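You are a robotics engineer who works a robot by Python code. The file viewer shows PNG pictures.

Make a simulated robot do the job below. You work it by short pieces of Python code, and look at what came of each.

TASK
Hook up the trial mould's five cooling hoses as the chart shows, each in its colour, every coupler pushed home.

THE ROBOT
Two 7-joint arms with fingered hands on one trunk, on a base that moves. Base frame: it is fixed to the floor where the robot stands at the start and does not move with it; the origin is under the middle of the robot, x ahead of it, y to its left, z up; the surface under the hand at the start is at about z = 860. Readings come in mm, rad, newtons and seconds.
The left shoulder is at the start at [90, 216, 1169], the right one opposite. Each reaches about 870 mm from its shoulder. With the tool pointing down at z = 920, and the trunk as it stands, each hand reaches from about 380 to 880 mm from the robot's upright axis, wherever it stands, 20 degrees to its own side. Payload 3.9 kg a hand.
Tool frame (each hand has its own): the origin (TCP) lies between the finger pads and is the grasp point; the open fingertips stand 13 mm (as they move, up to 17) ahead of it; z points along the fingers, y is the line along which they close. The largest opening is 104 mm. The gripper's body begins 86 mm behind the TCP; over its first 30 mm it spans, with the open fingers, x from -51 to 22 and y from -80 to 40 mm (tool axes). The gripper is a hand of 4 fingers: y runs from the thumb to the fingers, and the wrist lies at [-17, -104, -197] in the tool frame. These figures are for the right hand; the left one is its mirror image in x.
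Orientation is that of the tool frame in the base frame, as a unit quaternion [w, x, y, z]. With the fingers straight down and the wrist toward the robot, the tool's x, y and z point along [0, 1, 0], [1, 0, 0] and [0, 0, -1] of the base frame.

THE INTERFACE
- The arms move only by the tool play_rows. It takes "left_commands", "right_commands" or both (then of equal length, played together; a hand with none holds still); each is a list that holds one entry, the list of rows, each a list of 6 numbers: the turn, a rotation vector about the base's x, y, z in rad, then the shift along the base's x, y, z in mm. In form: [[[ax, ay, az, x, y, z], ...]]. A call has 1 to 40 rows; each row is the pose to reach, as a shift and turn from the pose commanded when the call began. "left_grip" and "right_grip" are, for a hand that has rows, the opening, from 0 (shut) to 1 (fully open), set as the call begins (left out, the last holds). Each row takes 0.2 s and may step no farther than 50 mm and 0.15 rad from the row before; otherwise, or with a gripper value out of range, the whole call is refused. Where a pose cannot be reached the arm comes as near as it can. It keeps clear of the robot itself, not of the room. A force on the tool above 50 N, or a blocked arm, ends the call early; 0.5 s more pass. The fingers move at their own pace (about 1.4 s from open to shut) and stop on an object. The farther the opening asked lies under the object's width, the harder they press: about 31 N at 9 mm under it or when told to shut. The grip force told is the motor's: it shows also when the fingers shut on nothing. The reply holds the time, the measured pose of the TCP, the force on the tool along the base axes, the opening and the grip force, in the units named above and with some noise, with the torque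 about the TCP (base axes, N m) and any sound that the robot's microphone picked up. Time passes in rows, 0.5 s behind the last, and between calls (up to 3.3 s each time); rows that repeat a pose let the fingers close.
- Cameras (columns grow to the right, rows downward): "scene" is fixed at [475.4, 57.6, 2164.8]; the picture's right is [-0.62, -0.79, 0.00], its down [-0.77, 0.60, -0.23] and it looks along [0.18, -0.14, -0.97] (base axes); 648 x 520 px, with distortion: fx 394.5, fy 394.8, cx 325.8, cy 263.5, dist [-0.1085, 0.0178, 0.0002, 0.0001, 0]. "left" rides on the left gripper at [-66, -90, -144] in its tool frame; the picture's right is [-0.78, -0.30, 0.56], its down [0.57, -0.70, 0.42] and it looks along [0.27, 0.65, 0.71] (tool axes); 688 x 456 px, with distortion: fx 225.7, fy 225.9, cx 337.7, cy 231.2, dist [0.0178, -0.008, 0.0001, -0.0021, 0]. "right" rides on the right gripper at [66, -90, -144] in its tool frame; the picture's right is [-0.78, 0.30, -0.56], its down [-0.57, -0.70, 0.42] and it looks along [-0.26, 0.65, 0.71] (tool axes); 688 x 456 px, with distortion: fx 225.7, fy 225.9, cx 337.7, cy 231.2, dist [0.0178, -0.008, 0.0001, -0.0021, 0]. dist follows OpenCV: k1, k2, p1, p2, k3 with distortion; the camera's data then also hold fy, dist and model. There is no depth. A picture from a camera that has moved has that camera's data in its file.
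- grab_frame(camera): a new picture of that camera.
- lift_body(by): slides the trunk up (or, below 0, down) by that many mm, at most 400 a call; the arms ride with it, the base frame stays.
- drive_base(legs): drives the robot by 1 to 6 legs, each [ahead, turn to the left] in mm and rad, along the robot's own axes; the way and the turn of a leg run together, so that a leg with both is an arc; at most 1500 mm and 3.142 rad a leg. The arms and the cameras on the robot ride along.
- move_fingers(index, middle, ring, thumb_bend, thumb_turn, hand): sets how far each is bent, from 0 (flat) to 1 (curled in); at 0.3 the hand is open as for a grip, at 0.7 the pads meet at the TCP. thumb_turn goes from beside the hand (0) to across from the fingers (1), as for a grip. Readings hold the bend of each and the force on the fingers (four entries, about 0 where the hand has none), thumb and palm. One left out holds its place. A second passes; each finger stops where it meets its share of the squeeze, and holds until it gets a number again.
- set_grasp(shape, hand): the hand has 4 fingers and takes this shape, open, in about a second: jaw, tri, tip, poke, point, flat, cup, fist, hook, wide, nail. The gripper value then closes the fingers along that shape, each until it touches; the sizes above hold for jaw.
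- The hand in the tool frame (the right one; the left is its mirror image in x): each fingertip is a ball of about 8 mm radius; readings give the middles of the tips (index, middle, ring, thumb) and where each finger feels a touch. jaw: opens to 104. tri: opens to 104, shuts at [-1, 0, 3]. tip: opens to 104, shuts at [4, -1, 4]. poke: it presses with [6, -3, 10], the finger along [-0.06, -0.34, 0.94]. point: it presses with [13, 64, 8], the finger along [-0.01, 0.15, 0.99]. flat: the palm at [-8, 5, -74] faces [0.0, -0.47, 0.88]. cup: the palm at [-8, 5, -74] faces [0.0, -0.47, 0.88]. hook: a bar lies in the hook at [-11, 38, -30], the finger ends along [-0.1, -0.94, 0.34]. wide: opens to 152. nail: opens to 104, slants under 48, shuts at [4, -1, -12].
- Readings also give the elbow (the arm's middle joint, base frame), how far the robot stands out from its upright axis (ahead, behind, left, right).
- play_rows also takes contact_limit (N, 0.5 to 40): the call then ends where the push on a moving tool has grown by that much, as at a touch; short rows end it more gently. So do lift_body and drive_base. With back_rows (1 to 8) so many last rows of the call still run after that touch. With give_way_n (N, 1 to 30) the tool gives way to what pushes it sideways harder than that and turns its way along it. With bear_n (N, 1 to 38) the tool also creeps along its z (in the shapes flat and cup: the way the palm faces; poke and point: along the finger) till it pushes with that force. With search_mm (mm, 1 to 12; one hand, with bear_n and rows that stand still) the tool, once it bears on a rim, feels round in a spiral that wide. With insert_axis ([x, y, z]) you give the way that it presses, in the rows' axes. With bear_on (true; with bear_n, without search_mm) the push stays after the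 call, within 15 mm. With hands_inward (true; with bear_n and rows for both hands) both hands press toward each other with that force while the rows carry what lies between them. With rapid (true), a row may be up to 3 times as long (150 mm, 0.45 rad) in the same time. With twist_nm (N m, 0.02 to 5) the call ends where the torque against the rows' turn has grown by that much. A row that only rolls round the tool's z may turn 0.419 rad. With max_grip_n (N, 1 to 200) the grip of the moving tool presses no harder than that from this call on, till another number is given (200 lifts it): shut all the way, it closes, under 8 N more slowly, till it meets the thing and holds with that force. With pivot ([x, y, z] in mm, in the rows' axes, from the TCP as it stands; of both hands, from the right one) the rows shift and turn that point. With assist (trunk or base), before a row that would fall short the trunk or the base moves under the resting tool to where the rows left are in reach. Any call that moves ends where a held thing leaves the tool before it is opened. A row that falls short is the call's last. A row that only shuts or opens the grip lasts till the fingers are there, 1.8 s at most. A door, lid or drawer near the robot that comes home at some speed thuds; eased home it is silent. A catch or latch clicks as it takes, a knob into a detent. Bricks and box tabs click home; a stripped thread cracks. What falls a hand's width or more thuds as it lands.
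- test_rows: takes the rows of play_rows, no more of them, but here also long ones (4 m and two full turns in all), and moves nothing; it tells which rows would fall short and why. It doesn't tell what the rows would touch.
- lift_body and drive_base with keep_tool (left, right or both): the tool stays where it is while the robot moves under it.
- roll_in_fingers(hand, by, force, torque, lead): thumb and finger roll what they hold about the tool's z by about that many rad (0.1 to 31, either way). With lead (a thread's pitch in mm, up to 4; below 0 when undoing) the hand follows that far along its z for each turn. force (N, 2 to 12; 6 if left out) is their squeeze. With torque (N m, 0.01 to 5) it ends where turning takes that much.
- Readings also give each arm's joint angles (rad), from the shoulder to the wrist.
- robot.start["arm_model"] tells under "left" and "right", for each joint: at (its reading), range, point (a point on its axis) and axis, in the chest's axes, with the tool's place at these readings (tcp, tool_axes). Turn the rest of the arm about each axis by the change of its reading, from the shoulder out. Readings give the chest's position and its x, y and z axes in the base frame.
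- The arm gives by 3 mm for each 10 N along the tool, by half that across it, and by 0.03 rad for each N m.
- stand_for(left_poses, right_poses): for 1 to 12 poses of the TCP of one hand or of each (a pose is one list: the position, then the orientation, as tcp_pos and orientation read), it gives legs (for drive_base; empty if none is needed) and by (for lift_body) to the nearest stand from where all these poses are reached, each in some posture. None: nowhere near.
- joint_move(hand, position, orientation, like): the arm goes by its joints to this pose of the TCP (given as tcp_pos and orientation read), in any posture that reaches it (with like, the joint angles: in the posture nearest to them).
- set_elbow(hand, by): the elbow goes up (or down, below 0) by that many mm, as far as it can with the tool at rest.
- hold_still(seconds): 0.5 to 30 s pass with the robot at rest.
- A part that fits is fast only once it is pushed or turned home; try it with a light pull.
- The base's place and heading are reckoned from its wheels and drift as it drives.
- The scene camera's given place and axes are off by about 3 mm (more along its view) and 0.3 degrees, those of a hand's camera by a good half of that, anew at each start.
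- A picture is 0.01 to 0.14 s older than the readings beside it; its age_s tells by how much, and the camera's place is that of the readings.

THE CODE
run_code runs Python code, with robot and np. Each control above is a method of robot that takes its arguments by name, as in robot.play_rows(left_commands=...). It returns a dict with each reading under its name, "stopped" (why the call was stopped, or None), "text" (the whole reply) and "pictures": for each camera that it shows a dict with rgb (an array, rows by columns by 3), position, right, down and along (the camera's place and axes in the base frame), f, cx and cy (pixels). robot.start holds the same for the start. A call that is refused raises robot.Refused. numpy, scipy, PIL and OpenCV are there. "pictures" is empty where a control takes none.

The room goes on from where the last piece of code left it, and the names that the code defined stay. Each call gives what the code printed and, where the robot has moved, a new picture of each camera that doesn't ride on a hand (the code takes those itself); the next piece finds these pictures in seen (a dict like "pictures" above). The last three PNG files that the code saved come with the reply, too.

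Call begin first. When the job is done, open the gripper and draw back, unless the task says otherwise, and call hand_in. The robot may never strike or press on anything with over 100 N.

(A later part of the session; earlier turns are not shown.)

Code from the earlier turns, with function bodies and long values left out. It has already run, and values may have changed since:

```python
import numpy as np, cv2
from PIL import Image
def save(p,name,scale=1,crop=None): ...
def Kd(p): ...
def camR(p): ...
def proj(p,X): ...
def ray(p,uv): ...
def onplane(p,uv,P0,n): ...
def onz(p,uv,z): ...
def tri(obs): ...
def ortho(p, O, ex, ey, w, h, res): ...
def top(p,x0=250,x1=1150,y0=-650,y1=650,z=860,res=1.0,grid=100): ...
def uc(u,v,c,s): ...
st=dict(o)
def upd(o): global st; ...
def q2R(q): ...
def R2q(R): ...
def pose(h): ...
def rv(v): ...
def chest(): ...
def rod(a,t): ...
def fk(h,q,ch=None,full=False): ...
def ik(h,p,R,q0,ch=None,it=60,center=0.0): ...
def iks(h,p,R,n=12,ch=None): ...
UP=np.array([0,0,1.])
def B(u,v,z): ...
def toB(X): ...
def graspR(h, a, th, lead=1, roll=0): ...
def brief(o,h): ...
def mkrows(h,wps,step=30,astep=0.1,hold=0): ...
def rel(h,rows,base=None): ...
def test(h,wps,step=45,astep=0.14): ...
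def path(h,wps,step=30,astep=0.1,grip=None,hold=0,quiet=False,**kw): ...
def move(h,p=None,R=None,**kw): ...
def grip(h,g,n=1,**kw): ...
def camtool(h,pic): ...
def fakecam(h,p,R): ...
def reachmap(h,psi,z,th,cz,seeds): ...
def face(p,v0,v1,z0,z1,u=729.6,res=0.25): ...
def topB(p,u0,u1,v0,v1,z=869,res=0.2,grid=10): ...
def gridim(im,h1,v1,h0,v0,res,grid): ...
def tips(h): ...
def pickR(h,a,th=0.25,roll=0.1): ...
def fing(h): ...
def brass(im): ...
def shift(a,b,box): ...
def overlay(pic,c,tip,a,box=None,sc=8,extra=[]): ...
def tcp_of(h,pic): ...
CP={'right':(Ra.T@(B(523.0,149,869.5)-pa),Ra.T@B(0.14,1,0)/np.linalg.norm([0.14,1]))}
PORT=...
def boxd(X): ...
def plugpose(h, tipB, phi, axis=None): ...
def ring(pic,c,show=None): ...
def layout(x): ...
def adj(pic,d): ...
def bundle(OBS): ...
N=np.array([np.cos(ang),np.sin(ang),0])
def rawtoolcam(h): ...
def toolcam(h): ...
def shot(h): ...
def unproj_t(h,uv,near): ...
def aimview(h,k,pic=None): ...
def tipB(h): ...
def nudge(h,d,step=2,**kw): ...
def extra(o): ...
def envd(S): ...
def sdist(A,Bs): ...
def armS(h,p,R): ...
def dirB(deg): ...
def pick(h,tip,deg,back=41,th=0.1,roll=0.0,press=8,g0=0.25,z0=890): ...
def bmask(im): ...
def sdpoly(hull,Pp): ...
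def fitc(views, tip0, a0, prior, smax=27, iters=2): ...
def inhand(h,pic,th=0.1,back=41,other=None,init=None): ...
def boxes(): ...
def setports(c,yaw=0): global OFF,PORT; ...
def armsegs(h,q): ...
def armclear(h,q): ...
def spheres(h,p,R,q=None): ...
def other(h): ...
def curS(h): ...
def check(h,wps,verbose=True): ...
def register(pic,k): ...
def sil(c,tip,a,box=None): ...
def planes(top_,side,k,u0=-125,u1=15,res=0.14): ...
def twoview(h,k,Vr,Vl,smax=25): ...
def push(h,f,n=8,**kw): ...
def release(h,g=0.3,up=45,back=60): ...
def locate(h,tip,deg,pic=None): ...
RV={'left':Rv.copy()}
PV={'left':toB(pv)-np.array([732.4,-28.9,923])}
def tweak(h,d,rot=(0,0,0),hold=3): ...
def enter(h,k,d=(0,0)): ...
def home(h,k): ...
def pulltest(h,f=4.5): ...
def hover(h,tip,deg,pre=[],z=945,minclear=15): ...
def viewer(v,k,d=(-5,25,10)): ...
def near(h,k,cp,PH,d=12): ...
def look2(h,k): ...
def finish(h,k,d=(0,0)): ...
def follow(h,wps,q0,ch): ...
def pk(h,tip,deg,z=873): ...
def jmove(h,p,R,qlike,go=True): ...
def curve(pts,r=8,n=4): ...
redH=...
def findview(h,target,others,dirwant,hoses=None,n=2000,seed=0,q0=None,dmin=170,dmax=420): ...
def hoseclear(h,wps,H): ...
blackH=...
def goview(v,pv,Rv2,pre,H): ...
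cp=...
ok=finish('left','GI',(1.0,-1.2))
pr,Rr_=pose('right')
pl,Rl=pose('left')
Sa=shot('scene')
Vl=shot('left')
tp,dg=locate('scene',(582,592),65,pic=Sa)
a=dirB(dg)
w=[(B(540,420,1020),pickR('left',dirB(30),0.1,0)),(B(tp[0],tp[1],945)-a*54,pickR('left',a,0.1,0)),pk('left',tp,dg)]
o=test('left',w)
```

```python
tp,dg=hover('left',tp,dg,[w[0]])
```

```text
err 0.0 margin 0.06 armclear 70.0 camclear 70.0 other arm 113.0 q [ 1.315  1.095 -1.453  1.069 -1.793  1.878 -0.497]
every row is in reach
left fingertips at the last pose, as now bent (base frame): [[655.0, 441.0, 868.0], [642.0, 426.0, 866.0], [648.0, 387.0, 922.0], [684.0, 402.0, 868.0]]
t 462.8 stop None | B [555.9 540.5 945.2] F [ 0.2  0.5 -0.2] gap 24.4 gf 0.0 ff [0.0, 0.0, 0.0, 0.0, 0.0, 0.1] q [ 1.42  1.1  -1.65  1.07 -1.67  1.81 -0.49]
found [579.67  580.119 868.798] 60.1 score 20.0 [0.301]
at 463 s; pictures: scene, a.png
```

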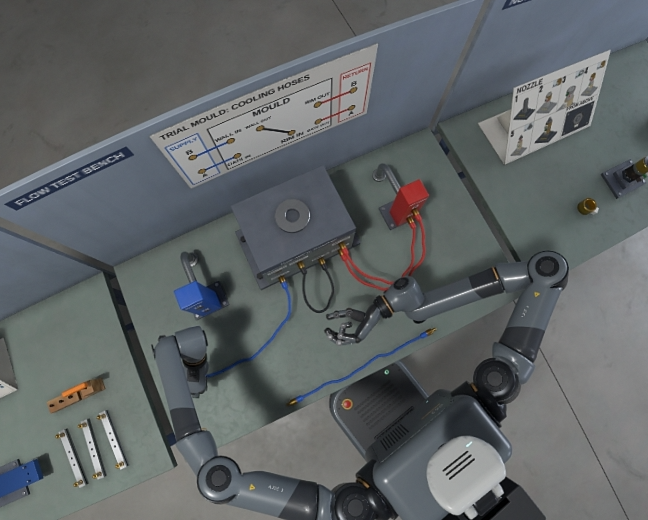

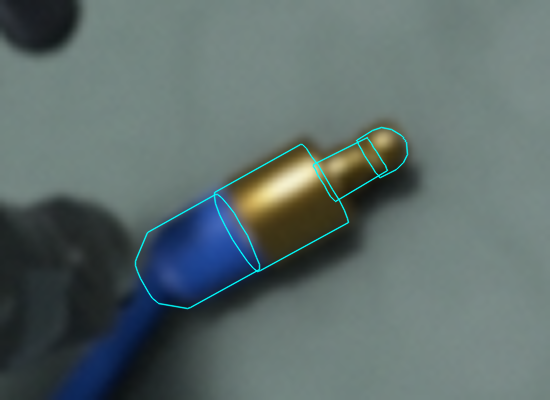

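```python
Va=pick('left',tp,dg,back=40.5)
o=nudge('left',[-3,-5,45],step=6,hold=3); fing('left')
Vb=shot('left'); CP['left'],im=inhand('left',Vb); Image.fromarray(im).save('a.png')
g=PORT['SA']; PH=0.1
wps=[plugpose('left',[600,490,922],0.35,dirB(25)),plugpose('left',g-[50,0,0],PH)]; w3=plugpose('left',g+[20,0,0],PH)
r_=check('left',wps+[w3]); o=test('left',wps+[w3])
```

```text
off by 4.6 0.006
t 467.7 stop stopped in row 12 (left hand): the force on the tool changed by as much as was asked; the commanded pose now lies on the row's line, as far along as the tool got | B [559.  546.6 873.5] F [-0.2 -0.1  1. ] gap 24.4 gf 0.1 ff [0.0, 0.9, 0.0, 0.0, 0.0, 0.2] q [ 1.31  0.99 -1.66  0.93 -1.68  1.69 -0.5 ]
tips [[-8.7, 20.6, 4.5], [10.7, 21.1, 4.0], [29.7, -7.4, -53.5], [-0.5, -20.5, 3.7]] touch [None, [15.9, 18.0, 12.6], None, None]
[[545.67  564.702 869.829]
 [535.66  548.14  868.29 ]
 [547.823 512.516 923.63 ]
 [577.293 537.188 869.98 ]]
t 469.1 stop None | B [560.2 547.2 872.5] F [-1.1  0.7  5.8] gap 25.1 gf 0.1 ff [0.1, 8.2, 0.0, 0.1, 0.1, 0.0] q [ 1.31  0.98 -1.66  0.92 -1.69  1.69 -0.5 ]
tips [[-8.7, 20.6, 4.5], [11.2, 19.6, 3.7], [29.7, -7.4, -53.5], [-0.5, -20.5, 3.7]] touch [None, [16.0, 18.4, 12.2], None, None]
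[[546.837 565.372 868.919]
 [537.867 547.609 867.633]
 [549.216 513.077 922.604]
 [578.467 537.865 868.888]]
t 471.4 stop None | B [560.2 546.3 872.1] F [-1.3  1.   7.2] gap 11.1 gf 30.1 ff [15.7, 18.2, 0.0, 0.0, 28.7, 0.1] q [ 1.3   0.98 -1.66  0.92 -1.69  1.69 -0.5 ]
tips [[-7.9, 13.5, 3.9], [11.5, 11.0, 1.3], [29.7, -6.2, -62.5], [0.5, -15.2, 1.5]] touch [[-8.2, 9.1, 4.5], [11.3, 6.9, 4.6], None, [0.7, -9.0, 2.2]]
[[552.581 560.193 869.042]
 [545.064 541.956 869.566]
 [547.6   511.865 931.093]
 [573.252 538.506 870.579]]
t 473.6 stop None | B [555.1 541.4 913.4] F [-0.  -0.3 -0.6] gap 11.6 gf 21.7 ff [10.4, 8.3, 0.1, 0.0, 18.7, 0.0] q [ 1.36  1.06 -1.65  1.03 -1.68  1.75 -0.48]
tips [[-7.9, 13.5, 4.1], [11.3, 11.1, 2.5], [29.8, -4.5, -64.1], [0.5, -15.2, 1.5]] touch [[-7.7, 9.4, 3.8], [10.9, 6.1, 2.8], None, [-0.4, -10.3, 3.3]]
tip [-40.858  -0.323   4.297] axis [-0.999  0.022  0.042] dil [-0.544] back 42.0
err 0.0 margin 0.3 armclear 0.0 camclear 7.0 other arm 226.0 q [ 1.371  0.853 -1.499  0.749 -1.563  1.317 -1.59 ]
every row is in reach
left fingertips at the last pose, as now bent (base frame): [[802.0, 286.0, 913.0], [783.0, 288.0, 915.0], [765.0, 308.0, 981.0], [788.0, 263.0, 927.0]]
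at 474 s; pictures: scene, a.png
```

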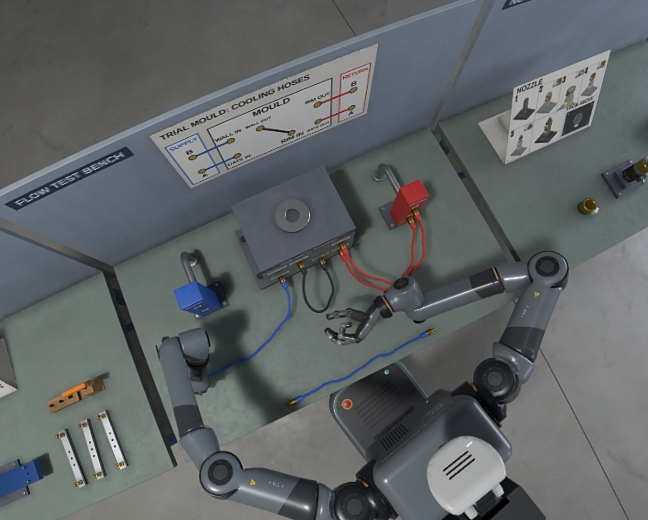

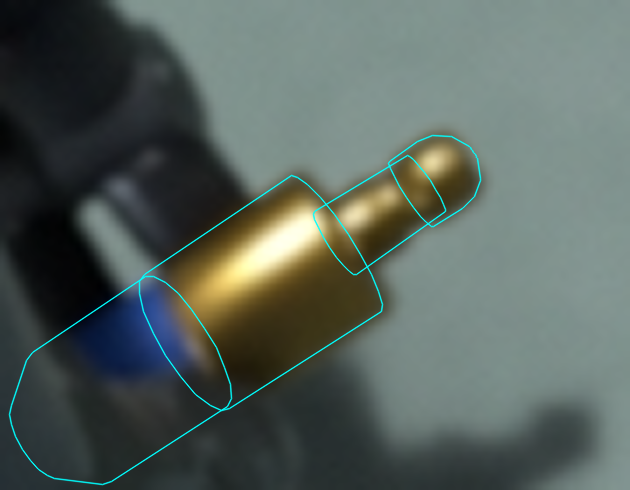

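```python
o=path('left',wps,step=18,astep=0.08,hold=1); fing('left')
blue1H=curve([(730,181,922),(690,181,922),(640,190,908),(590,225,878),(545,290,866),(540,360,868),(580,415,895),(630,436,918),(690,436,922)],12)
HH=np.vstack([redH,blackH,blue1H])
Sl=[armS('left',*w3),armS('left',*wps[-1]),armS('left',*plugpose('left',g-[75,-20,-30],PH))]
res=findview('right',B(*g)-N*20,Sl,UP,HH,q0=np.array([1.2,0.3,-1.4,1.3,-0.8,0.5,-1.2]))
pv2=B(*(g+PV['right']+[-5,-30,20])); S_=armS('right',pv2,RV['right']); print([round(sdist(S_,O)) for O in Sl],sdist(S_,HH),ik('right',pv2,RV['right'],[1.2,0.3,-1.4,1.3,-0.8,0.5,-1.2]))
Image.fromarray(topB(shot('scene'),300,850,-100,750,z=868,res=1,grid=100)).save('b.png')
```

```text
t 477.4 stop None | B [644.3 438.1 922.4] F [-0.5 -0.2 -1. ] gap 11.6 gf 20.8 ff [10.4, 8.4, 0.0, 0.0, 18.7, 0.1] q [ 1.33  1.13 -1.49  1.19 -1.61  1.3  -1.42]
tips [[-7.9, 13.5, 4.1], [11.1, 12.7, 2.9], [29.8, -4.5, -64.1], [0.5, -15.2, 1.5]] touch [[-7.3, 9.6, 4.2], [10.7, 6.0, 2.7], None, [0.2, -9.8, 3.2]]
1.34 tcp [554. 385. 981.] cam [635. 223. 964.] z [0.14 0.92 0.36] y [-0.51  0.38 -0.77] q [ 0.8  0.3 -1.1  1.2 -0.7  0.5 -1.1]
1.13 tcp [564. 372. 953.] cam [ 652.  229. 1023.] z [ 0.14  0.95 -0.29] y [-0.65 -0.13 -0.75] q [ 1.3  0.3 -1.4  1.1 -1.   0.8 -0.2]
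1.07 tcp [553. 365. 992.] cam [ 619.  196. 1006.] z [ 0.28  0.94 -0.21] y [-0.88  0.16 -0.45] q [ 1.2  0.4 -1.4  1.3 -0.7  0.6 -0. ]
1.07 tcp [562. 373. 964.] cam [600. 196. 970.] z [ 0.43  0.89 -0.13] y [-0.81  0.32 -0.48] q [ 1.1  0.4 -1.4  1.3 -0.7  0.3 -0.1]
1.05 tcp [524. 365. 968.] cam [568. 190. 977.] z [ 0.41  0.91 -0.  ] y [-0.7   0.31 -0.65] q [ 1.2  0.5 -1.5  1.5 -0.8  0.1 -0.2]
[132, 79, 71] 56.41744801777155 (array([ 1.414,  0.391, -1.754,  1.497, -0.817, -0.09 , -0.647]), np.float64(0.0051590666260911446), np.float64(0.7924668286632786))
at 477 s; pictures: scene, b.png
```

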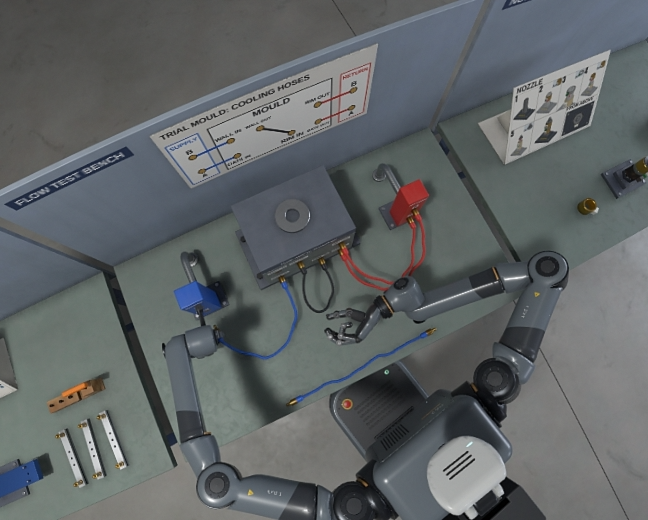

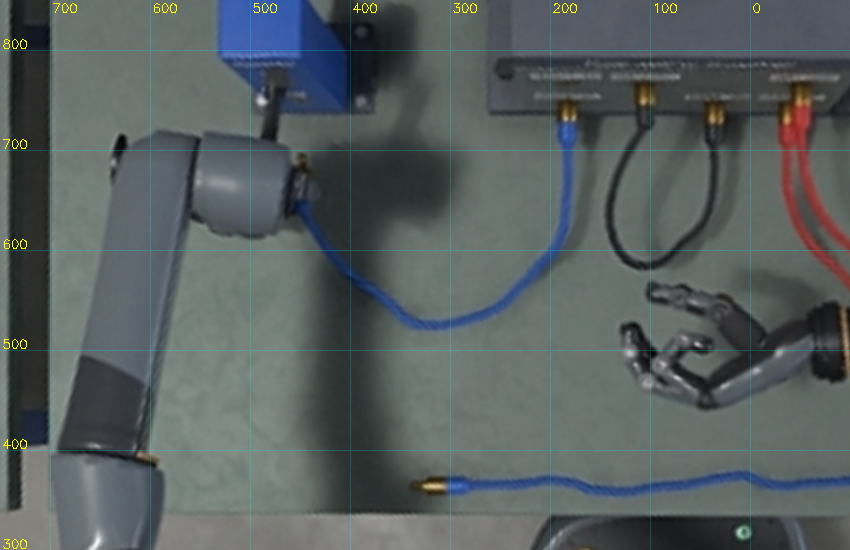

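```python
def hoseclear(h,wps,H):
    q=np.array(st[h+'_joint angles']); d=[]
    for p,R in mkrows(h,wps,25,0.1):
        q,e,m=ik(h,p,R,q,it=30); d.append(sdist(spheres(h,p,R,q),H))
    return min(d)
_,pv,Rv2,qv=res[2]
if goview('right',pv,Rv2,[],HH):
    Vr=shot('right');Vl=shot('left'); save(Vr,'a.png',1)
    cp=twoview('left','SA',Vl,Vr); print(cp)
```

```text
err 0.0 margin 0.17 armclear 96.0 camclear 93.0 other arm 57.0 q [ 1.602  0.497 -1.906  1.518  0.416  0.412 -0.77 ]
hoses 44
every row is in reach
right fingertips at the last pose, as now bent (base frame): [[607.0, 245.0, 977.0], [601.0, 253.0, 994.0], [588.0, 202.0, 1034.0], [635.0, 235.0, 1002.0]]
t 480.5 stop None | B [553.1 362.3 993.5] F [0.1 0.2 0. ] gap 19.7 gf 0.0 ff [0.0, 0.1, 0.1, 0.0, 0.0, 0.0] q [ 1.6   0.5  -1.9   1.52  0.4   0.41 -0.76]
reg SA [-0.014  0.742  0.077] 0.25
reg SA [-1.361  0.934  0.766] 0.74
tip-port [-49.286  -0.812  -3.082] was [-48.584  -0.176  -1.295] axis [ 0.997  0.038 -0.064] was [-0.981 -0.187  0.053] [ 0.082 -0.409]
(array([-40.081,  -0.14 ,   6.156]), array([-0.994,  0.081,  0.079]))
at 481 s; pictures: scene, a.png, b.png, c.png
```

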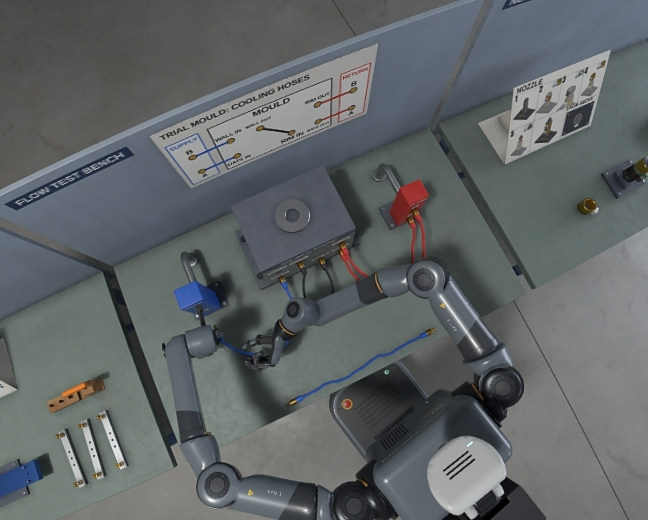

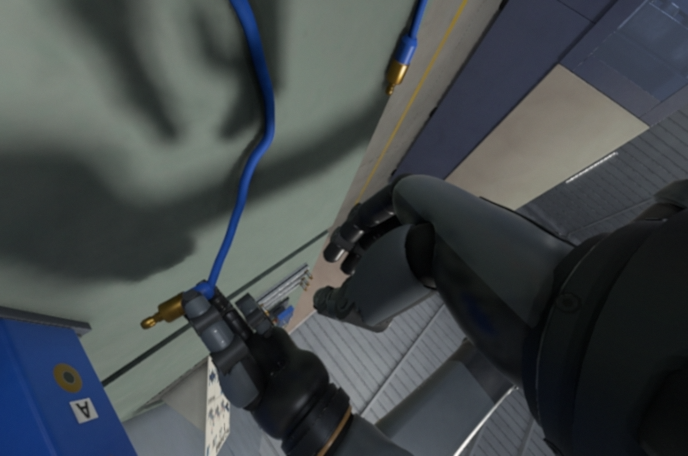

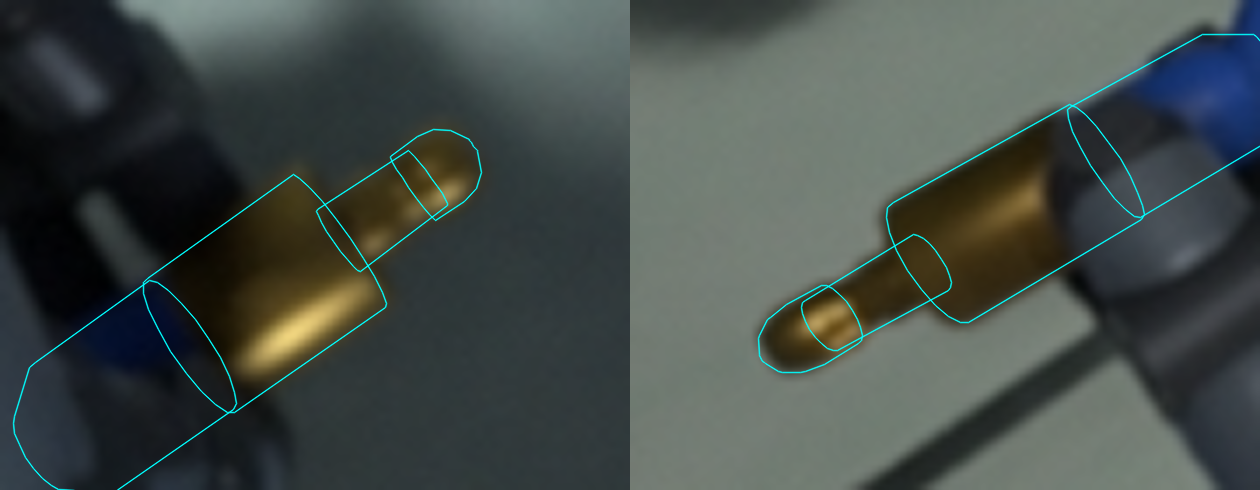

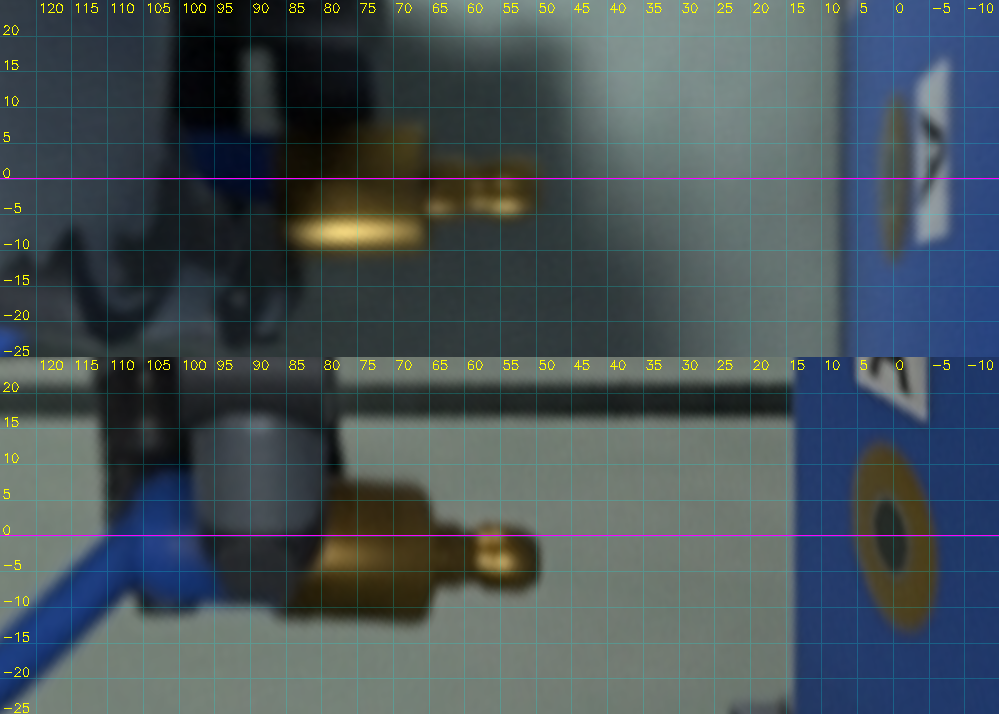

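```python
CP['left']=cp
tweak('left',[4,0.8,3.0],rot=(0,-0.06,-0.025),hold=1)
o=nudge('left',[33,0,0],step=3,hold=2,contact_limit=3)
look2('left','SA')
```

```text
t 481.4 stop None | B [649.8 440.3 922.9] F [-0.5  0.4 -0.3] gap 11.7 gf 20.9 ff [11.3, 8.0, 0.0, 0.0, 19.2, 0.0] q [ 1.32  1.16 -1.48  1.23 -1.62  1.24 -1.42]
   tip [690.135 436.388 921.478]
t 484.2 stop None | B [682.6 441.7 924.2] F [ 0.3  0.  -1. ] gap 11.7 gf 20.8 ff [11.0, 8.3, 0.1, 0.0, 19.4, 0.0] q [ 1.33  1.04 -1.47  1.04 -1.61  1.25 -1.49]
   tip [722.986 437.777 922.778]
reg SA [-1.36   0.936  0.768] 0.71
at 484 s; pictures: scene, c.png
```

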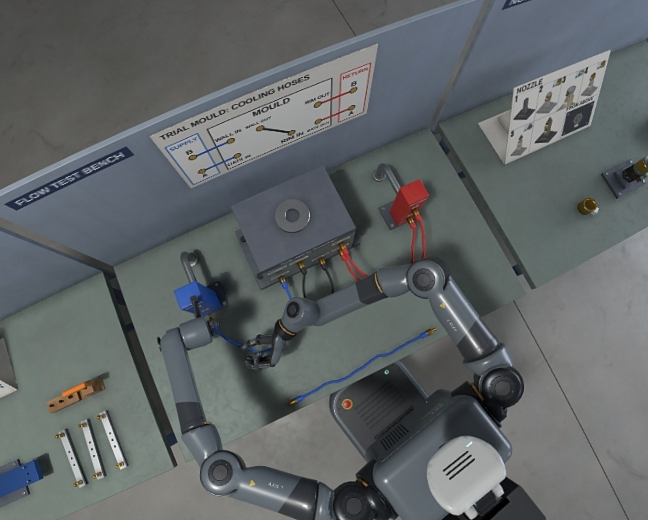

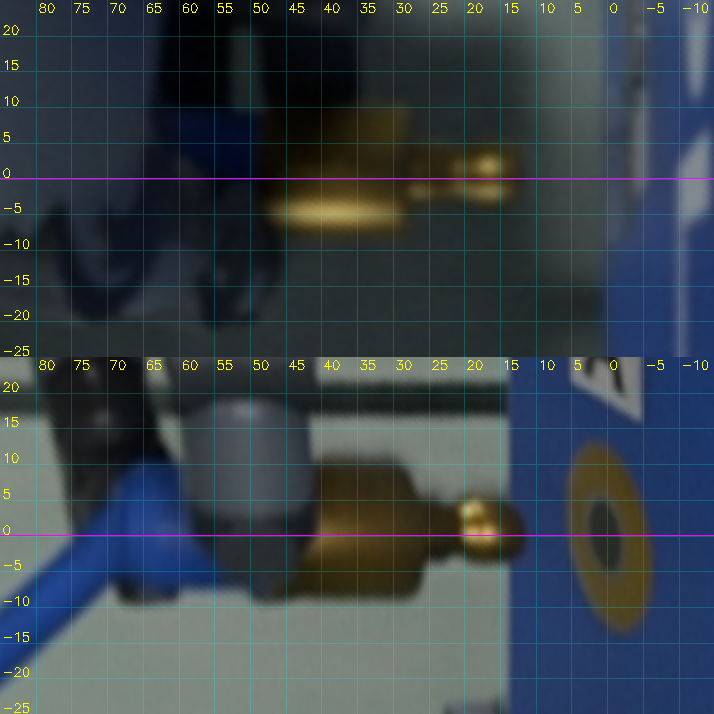

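```python
ok=finish('left','SA',(-1.4,-0.8))
if ok:
    release('left'); del CP['left']
    Vl=shot('left'); Vr=shot('right'); Image.fromarray(planes(Vl,Vr,'SA',u0=-85)).save('c.png')
```

```text
t 485.0 stop None | B [686.5 438.4 922.6] F [ 0.  -0.1 -0.2] gap 11.7 gf 20.8 ff [11.0, 8.3, 0.1, 0.0, 19.2, 0.1] q [ 1.33  1.02 -1.47  1.02 -1.61  1.25 -1.5 ]
   tip [726.863 434.524 921.178]
t 488.0 stop stopped in row 13 (left hand): the force on the tool changed by as much as was asked; the commanded pose now lies on the row's line, as far along as the tool got | B [695.8 439.8 923.5] F [-0.8  0.7  0.3] gap 11.8 gf 25.5 ff [14.6, 10.0, 0.1, 0.1, 23.4, 0.0] q [ 1.34  0.98 -1.47  0.96 -1.6   1.26 -1.52]
   tip [736.188 436.024 922.139]
depth 2.2 tq [0.01  0.002 0.05 ]
NOT HOME
at 488 s; pictures: scene, c.png
```

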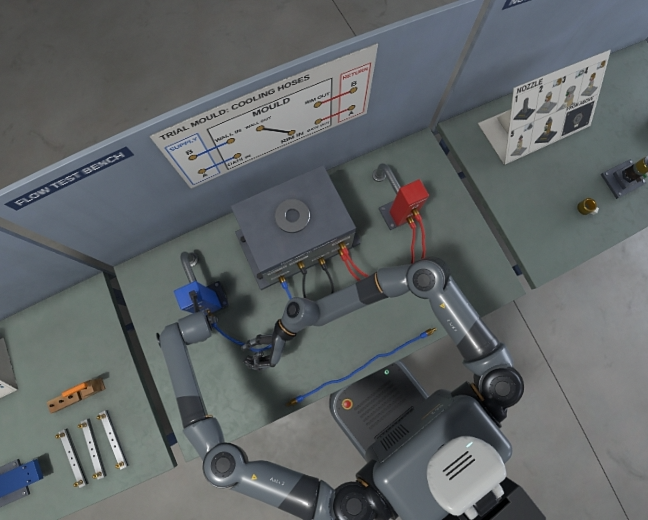

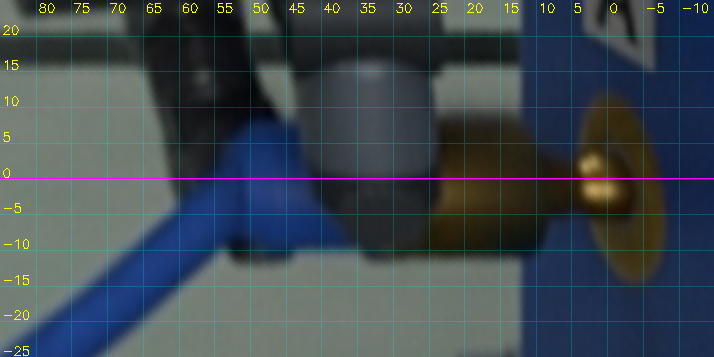

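```python
o=nudge('left',[12,0,0],step=1.2,contact_limit=7); print('depth',tipB('left')[0]-734,toB(o['left_torque']))
Vr=shot('right'); Image.fromarray(planes(None,Vr,'SA',u0=-85)).save('c.png')
```

```text
t 490.3 stop None | B [704.2 440.7 921. ] F [-6.   1.1 -1.4] gap 11.2 gf 30.0 ff [14.5, 12.9, 0.1, 0.0, 26.3, 0.0] q [ 1.34  0.94 -1.46  0.88 -1.6   1.26 -1.55]
   tip [744.57  436.865 919.307]
depth 10.570106747183672 [-0.008 -0.012  0.03 ]
at 490 s; pictures: scene, c.png
```

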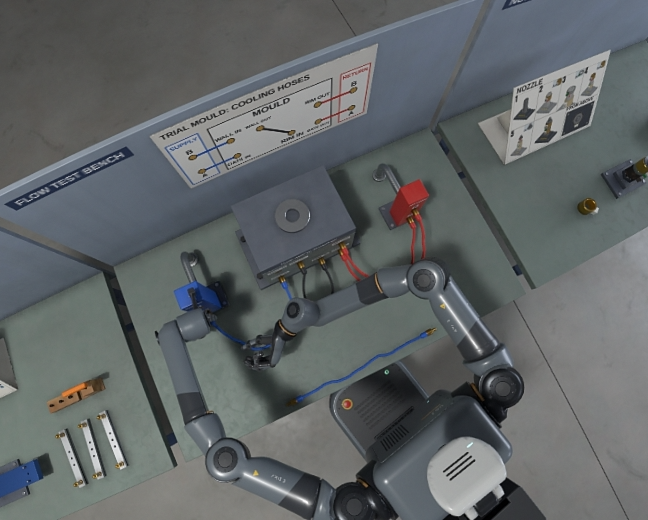

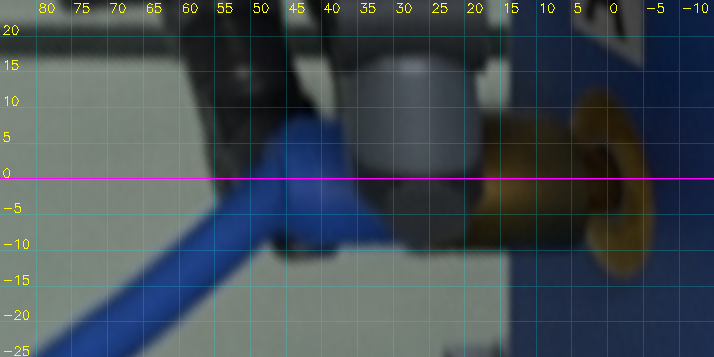

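```python
ok=home('left','SA')
if ok:
    pulltest('left',3.5)
    release('left'); del CP['left']
    Vl=shot('left'); Vr=shot('right'); Image.fromarray(planes(Vl,Vr,'SA',u0=-85)).save('c.png')
```

```text
t 492.1 stop None | B [707.2 440.2 921.8] F [-11.    0.7  -0.5] gap 10.9 gf 29.6 ff [14.3, 13.8, 0.0, 0.0, 28.3, 0.1] q [ 1.34  0.91 -1.46  0.84 -1.6   1.27 -1.57]
   tip [747.534 436.365 920.029] ft [-14.101  -0.088  -0.9  ] tq [-0.017  0.078 -0.02 ]
tips [[-9.1, 11.5, 2.4], [10.4, 11.3, 3.1], [29.8, -4.5, -64.1], [1.0, -13.9, 1.1]] touch [[-8.2, 8.1, 3.3], [11.1, 5.6, 3.4], None, [0.6, -10.2, 2.3]]
depth 13.5
t 494.1 stop None | B [715.2 439.5 921.6] F [-16.8   0.2   1. ] gap 10.5 gf 29.7 ff [15.4, 14.6, 0.0, 0.0, 30.9, 0.0] q [ 1.35  0.87 -1.46  0.78 -1.6   1.27 -1.59]
   >> heard: snap
   tip [755.574 435.742 919.771] ft [-19.445   0.493   1.5  ] tq [0.031 0.14  0.1  ]
tips [[-8.5, 12.7, 3.1], [10.4, 11.3, 3.1], [29.8, -4.5, -64.1], [4.1, -14.4, 1.8]] touch [[-7.3, 7.1, 2.1], [11.3, 5.6, 2.9], None, [3.9, -9.9, 2.4]]
   ## heard: snap
depth 21.6
t 495.2 stop None | B [714.9 440.8 923.4] F [-7.6  1.6  0.3] gap 10.4 gf 30.2 ff [14.8, 13.7, 0.0, 0.0, 28.6, 0.0] q [ 1.35  0.9  -1.46  0.82 -1.6   1.26 -1.58]
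   tip [755.203 436.891 921.837]
t 496.5 stop None | B [714.4 440.5 923.4] F [-1.7  2.   0.5] gap 10.6 gf 30.4 ff [15.3, 14.5, 0.0, 0.1, 28.5, 0.1] q [ 1.35  0.9  -1.46  0.83 -1.6   1.26 -1.57]
   tip [754.777 436.717 922.068]
t 497.4 stop None | B [713.2 438.8 922.2] F [3.8 2.8 0. ] gap 10.3 gf 30.1 ff [14.8, 14.3, 0.1, 0.1, 27.1, 0.0] q [ 1.34  0.92 -1.46  0.86 -1.6   1.26 -1.56]
   tip [753.504 434.887 921.07 ]
t 498.6 stop None | B [712.7 438.8 922.3] F [10.1  1.9 -0.6] gap 10.4 gf 30.1 ff [14.9, 13.8, 0.0, 0.0, 26.8, 0.1] q [ 1.34  0.93 -1.46  0.87 -1.6   1.25 -1.55]
   tip [753.095 434.907 921.256]
t 499.3 stop None | B [713.2 439.1 922.1] F [ 7.   2.  -0.5] gap 10.4 gf 30.1 ff [14.9, 14.6, 0.0, 0.0, 27.8, 0.0] q [ 1.34  0.92 -1.46  0.86 -1.6   1.26 -1.56]
   tip [753.545 435.275 920.968]
t 503.4 stop None | B [713.2 438.7 923.4] F [-0.   0.5 -0.3] gap 31.3 gf 0.0 ff [0.1, 0.0, 0.0, 0.0, 0.0, 0.0] q [ 1.35  0.91 -1.46  0.84 -1.6   1.26 -1.57]
t 507.0 stop None | B [646.4 457.6 962.5] F [-0.2 -0.1 -0.3] gap 31.3 gf 0.0 ff [0.0, 0.0, 0.1, 0.2, 0.1, 0.0] q [ 1.35  1.21 -1.45  1.23 -1.61  1.3  -1.48]
   off by 3.6 0.002
at 507 s; pictures: scene, c.png
```

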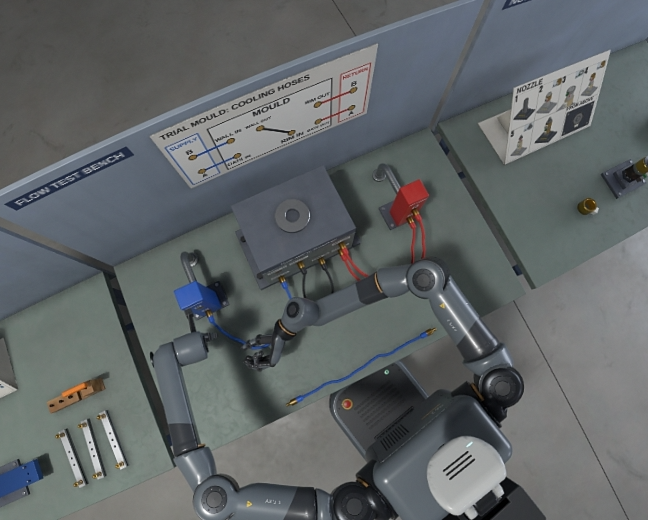

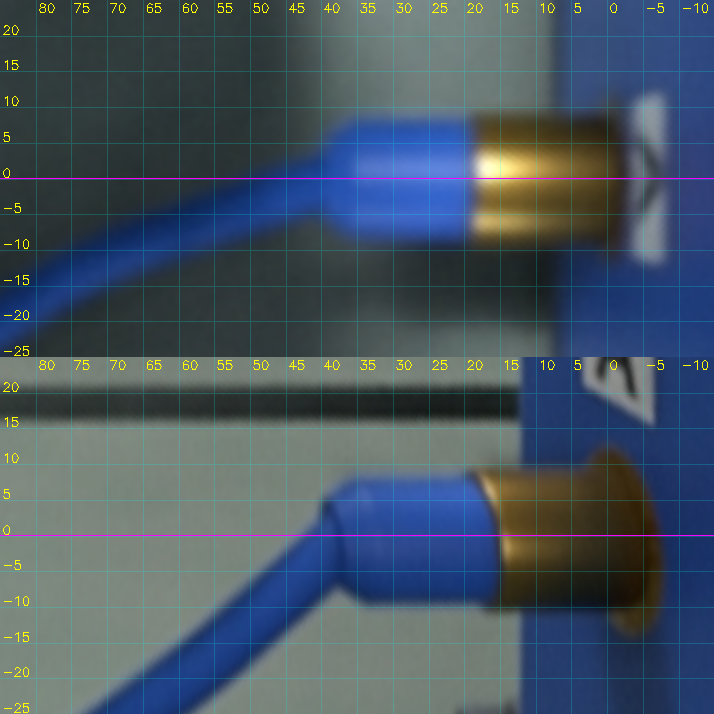

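```python
pr,Rr_=pose('right'); wl=[(pr+B(-15,-10,50),Rr_),(B(540,100,1120),Rr_),(B(560,0,1150),Rr_)]
r_=check('right',wl); print(hoseclear('right',wl,HH)); path('right',wl,step=35)
tp,dg=hover('left',(362,337),90,[(B(560,470,1040),None),(B(430,340,1020),pickR('left',dirB(60),0.1,0))])
```

```text
err 0.0 margin 0.28 armclear 107.0 camclear 100.0 other arm 77.0 q [ 2.032  1.727 -2.289  2.075 -0.102  1.044 -0.517]
52.325487752667485
t 510.3 stop None | B [ 558.6    1.1 1151.3] F [ 0.9 -0.3 -0.2] gap 19.7 gf 0.0 ff [0.0, 0.0, 0.2, 0.1, 0.0, 0.0] q [ 1.89  1.74 -2.12  2.08 -0.13  1.04 -0.48]
err 0.0 margin 0.02 armclear 111.0 camclear 97.0 other arm 187.0 q [ 1.338  1.237 -1.585  2.007 -1.226  1.7    0.813]
every row is in reach
left fingertips at the last pose, as now bent (base frame): [[396.0, 228.0, 871.0], [392.0, 208.0, 869.0], [416.0, 178.0, 924.0], [441.0, 209.0, 871.0]]
t 514.9 stop None | B [361.  284.1 945.9] F [-0.2 -0.1 -0.4] gap 25.0 gf 0.0 ff [0.0, 0.1, 0.1, 0.1, 0.1, 0.0] q [ 1.48  1.24 -1.74  2.02 -1.18  1.62  0.78]
found [364.673 337.698 868.799] 90.3 score 20.0 [0.182]
at 515 s; pictures: scene, a.png
```

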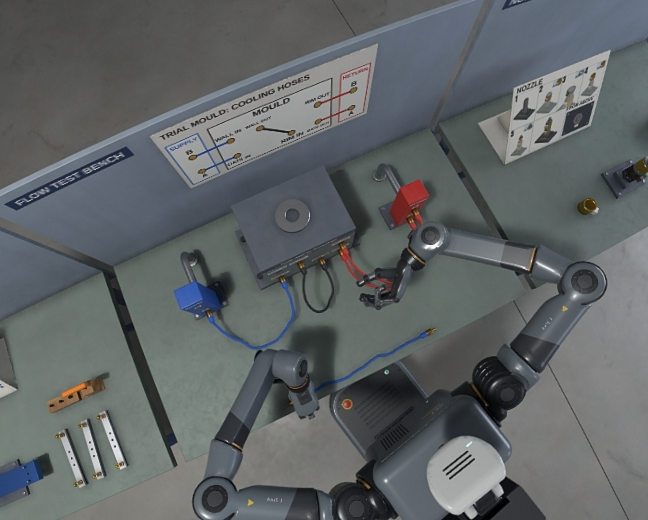

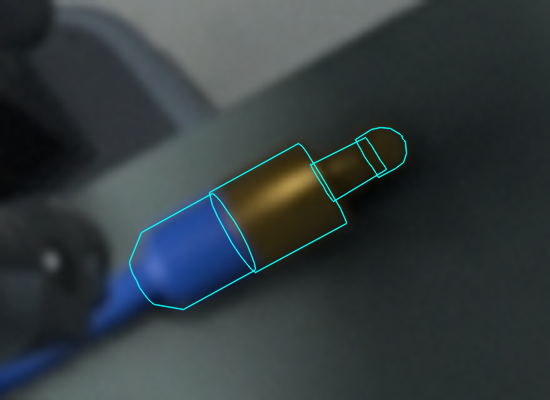

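```python
Va=pick('left',tp,dg,back=40.5,g0=0.24)
o=nudge('left',[8,5,45],step=6,hold=3); fing('left')
Vb=shot('left'); CP['left'],im=inhand('left',Vb); Image.fromarray(im).save('a.png')
g=PORT['SB']; PH=0.1
wps=[plugpose('left',[440,450,935],0.5,dirB(70)),plugpose('left',[560,480,990],0.35,dirB(30)),plugpose('left',g-[50,0,0],PH)]; w3=plugpose('left',g+[20,0,0],PH)
r_=check('left',wps+[w3]); o=test('left',wps+[w3]); print(hoseclear('left',wps+[w3],HH))
```

```text
t 519.5 stop stopped in row 11 (left hand): the force on the tool changed by as much as was asked; the commanded pose now lies on the row's line, as far along as the tool got | B [364.1 296.3 874.6] F [-0.3 -0.2  1.6] gap 24.9 gf 0.0 ff [0.1, 1.8, 0.1, 0.1, 0.0, 0.1] q [ 1.36  1.15 -1.81  1.89 -1.27  1.52  0.72]
tips [[-8.8, 19.4, 4.1], [10.5, 19.9, 4.4], [29.6, -7.0, -53.9], [0.0, -20.9, 2.7]] touch [None, [15.9, 17.0, 12.4], None, None]
[[344.668 305.465 871.548]
 [344.167 286.285 869.38 ]
 [371.592 261.64  925.306]
 [384.98  296.609 871.726]]
t 521.2 stop None | B [362.6 296.  874. ] F [-0.9  0.7  6.5] gap 25.0 gf 0.0 ff [0.0, 8.8, 0.0, 0.1, 0.1, 0.0] q [ 1.36  1.15 -1.81  1.89 -1.27  1.52  0.71]
tips [[-8.8, 19.4, 4.1], [10.5, 19.5, 3.5], [29.6, -7.0, -53.9], [0.0, -20.9, 2.7]] touch [None, [16.7, 17.0, 12.6], None, None]
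[[343.198 305.141 870.958]
 [343.105 285.872 869.712]
 [370.192 261.402 924.751]
 [383.51  296.288 871.099]]
t 523.3 stop None | B [364.9 296.  872.4] F [-1.  -0.3  7.2] gap 11.5 gf 29.9 ff [16.3, 18.1, 0.1, 0.0, 29.2, 0.0] q [ 1.36  1.15 -1.81  1.89 -1.28  1.52  0.72]
tips [[-8.2, 13.1, 4.0], [10.1, 12.6, 3.1], [29.4, -5.7, -62.5], [1.8, -14.8, 2.2]] touch [[-8.0, 9.2, 3.4], [12.3, 8.9, 5.2], None, [-0.2, -9.1, 1.8]]
[[351.734 304.443 869.222]
 [352.375 286.149 868.297]
 [370.802 260.557 931.67 ]
 [379.709 294.528 870.048]]
t 525.6 stop None | B [373.2 302.7 914.4] F [-0.2 -0.2 -0.3] gap 10.9 gf 29.8 ff [14.9, 12.0, 0.1, 0.0, 27.2, 0.0] q [ 1.42  1.22 -1.77  1.93 -1.23  1.6   0.72]
tips [[-7.6, 13.7, 3.9], [10.1, 12.6, 3.1], [30.3, -4.8, -65.0], [1.8, -14.8, 2.2]] touch [[-8.0, 9.0, 3.8], [11.4, 8.4, 3.2], None, [0.5, -9.1, 2.8]]
tip [-41.006  -1.981   5.715] axis [-0.997 -0.047  0.065] dil [-0.377] back 42.6
err 0.0 margin 0.27 armclear 34.0 camclear 82.0 other arm 225.0 q [ 1.531  0.908 -1.601  0.798 -1.482  1.427 -1.515]
every row is in reach
left fingertips at the last pose, as now bent (base frame): [[798.0, 285.0, 989.0], [779.0, 287.0, 990.0], [760.0, 302.0, 1058.0], [785.0, 262.0, 1002.0]]
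52.17723127683905
at 526 s; pictures: scene, a.png
```

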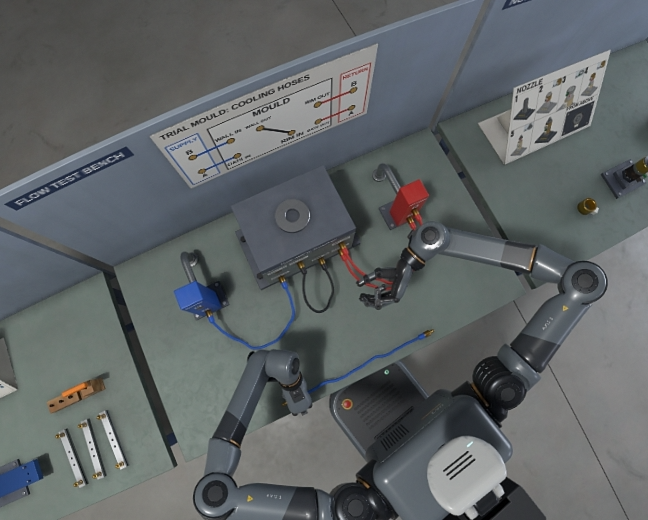

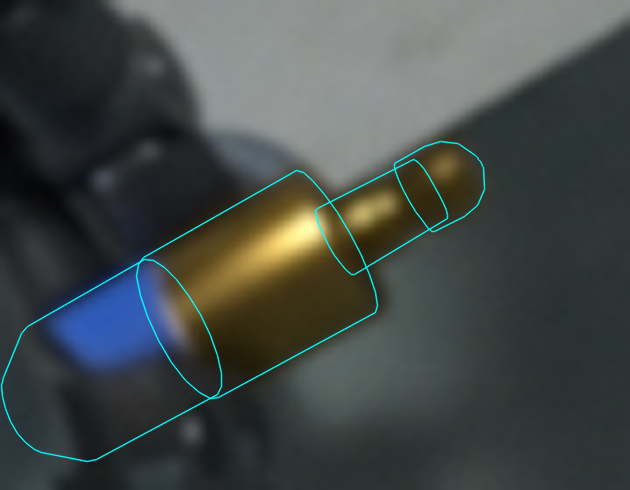

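```python
wps=[plugpose('left',[480,400,945],0.5,dirB(60)),plugpose('left',[600,480,992],0.35,dirB(25)),plugpose('left',g-[50,0,0],PH)]
r_=check('left',wps+[w3]); print(hoseclear('left',wps,HH))
o=path('left',wps,step=18,astep=0.08,hold=1); fing('left')
Sa=shot('scene'); Image.fromarray(topB(Sa,300,850,-100,750,z=868,res=1,grid=100)).save('b.png')
blue2H=curve([(690,436,996),(630,436,992),(580,410,970),(530,340,915),(480,250,875),(440,120,866)],18)
H2=np.vstack([HH,blue2H])
Sl=[armS('left',*w3),armS('left',*wps[-1]),armS('left',*plugpose('left',g-[75,-20,-30],PH))]
pvs=pv+UP*75; S_=armS('right',pvs,Rv2); print([round(sdist(S_,O)) for O in Sl],sdist(S_,H2))
```

```text
err 0.0 margin 0.23 armclear 34.0 camclear 82.0 other arm 208.0 q [ 1.532  0.908 -1.602  0.798 -1.481  1.426 -1.515]
53.69282560583861
t 531.0 stop None | B [642.7 435.8 998.7] F [-0.3 -0.2 -0.6] gap 10.1 gf 30.1 ff [16.0, 12.1, 0.0, 0.2, 28.1, 0.1] q [ 1.52  1.2  -1.59  1.25 -1.52  1.4  -1.35]
tips [[-8.1, 12.8, 3.9], [10.8, 11.8, 3.2], [30.3, -4.8, -65.0], [0.1, -13.8, 1.5]] touch [[-7.9, 8.8, 5.4], [11.4, 8.3, 2.1], None, [-0.3, -9.4, 2.4]]
[91, 52, 51] 75.62384551059972
at 531 s; pictures: scene, b.png
```

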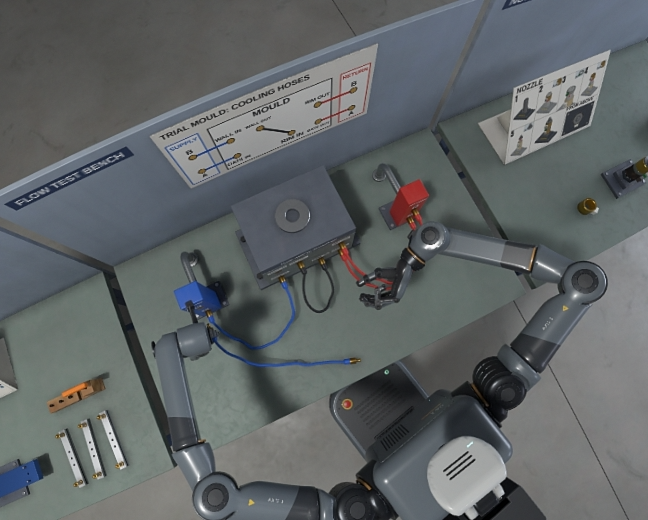

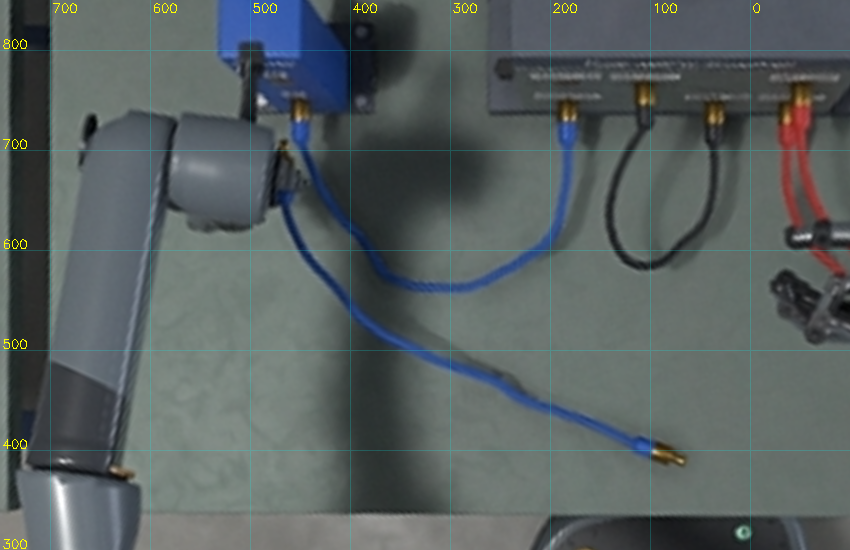

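```python
if goview('right',pvs,Rv2,[],H2):
    Vr=shot('right');Vl=shot('left'); save(Vr,'a.png',1)
    cp=twoview('left','SB',Vl,Vr); print(cp)
```

```text
err 0.0 margin 0.39 armclear 107.0 camclear 93.0 other arm 51.0 q [ 1.71   0.575 -1.852  1.566  0.277  0.44  -0.535]
hoses 76
every row is in reach
right fingertips at the last pose, as now bent (base frame): [[608.0, 246.0, 1051.0], [602.0, 253.0, 1068.0], [589.0, 202.0, 1108.0], [636.0, 235.0, 1076.0]]
t 534.7 stop None | B [ 554.1  364.8 1065.3] F [ 0.1  0.1 -0.3] gap 19.7 gf 0.1 ff [0.0, 0.0, 0.0, 0.0, 0.0, 0.0] q [ 1.69  0.58 -1.84  1.56  0.26  0.44 -0.53]
reg SB [-0.104  0.689  0.056] 0.28
reg SB [-0.267  0.196  0.194] 0.75
tip-port [-52.052  -3.301  -0.34 ] was [-49.974  -1.84   -0.483] axis [ 0.999  0.016 -0.03 ] was [-0.964 -0.261  0.05 ] [-0.251 -0.335]
(array([-38.847,  -3.28 ,   6.058]), array([-0.996, -0.014,  0.085]))
at 535 s; pictures: scene, a.png, b.png, c.png
```

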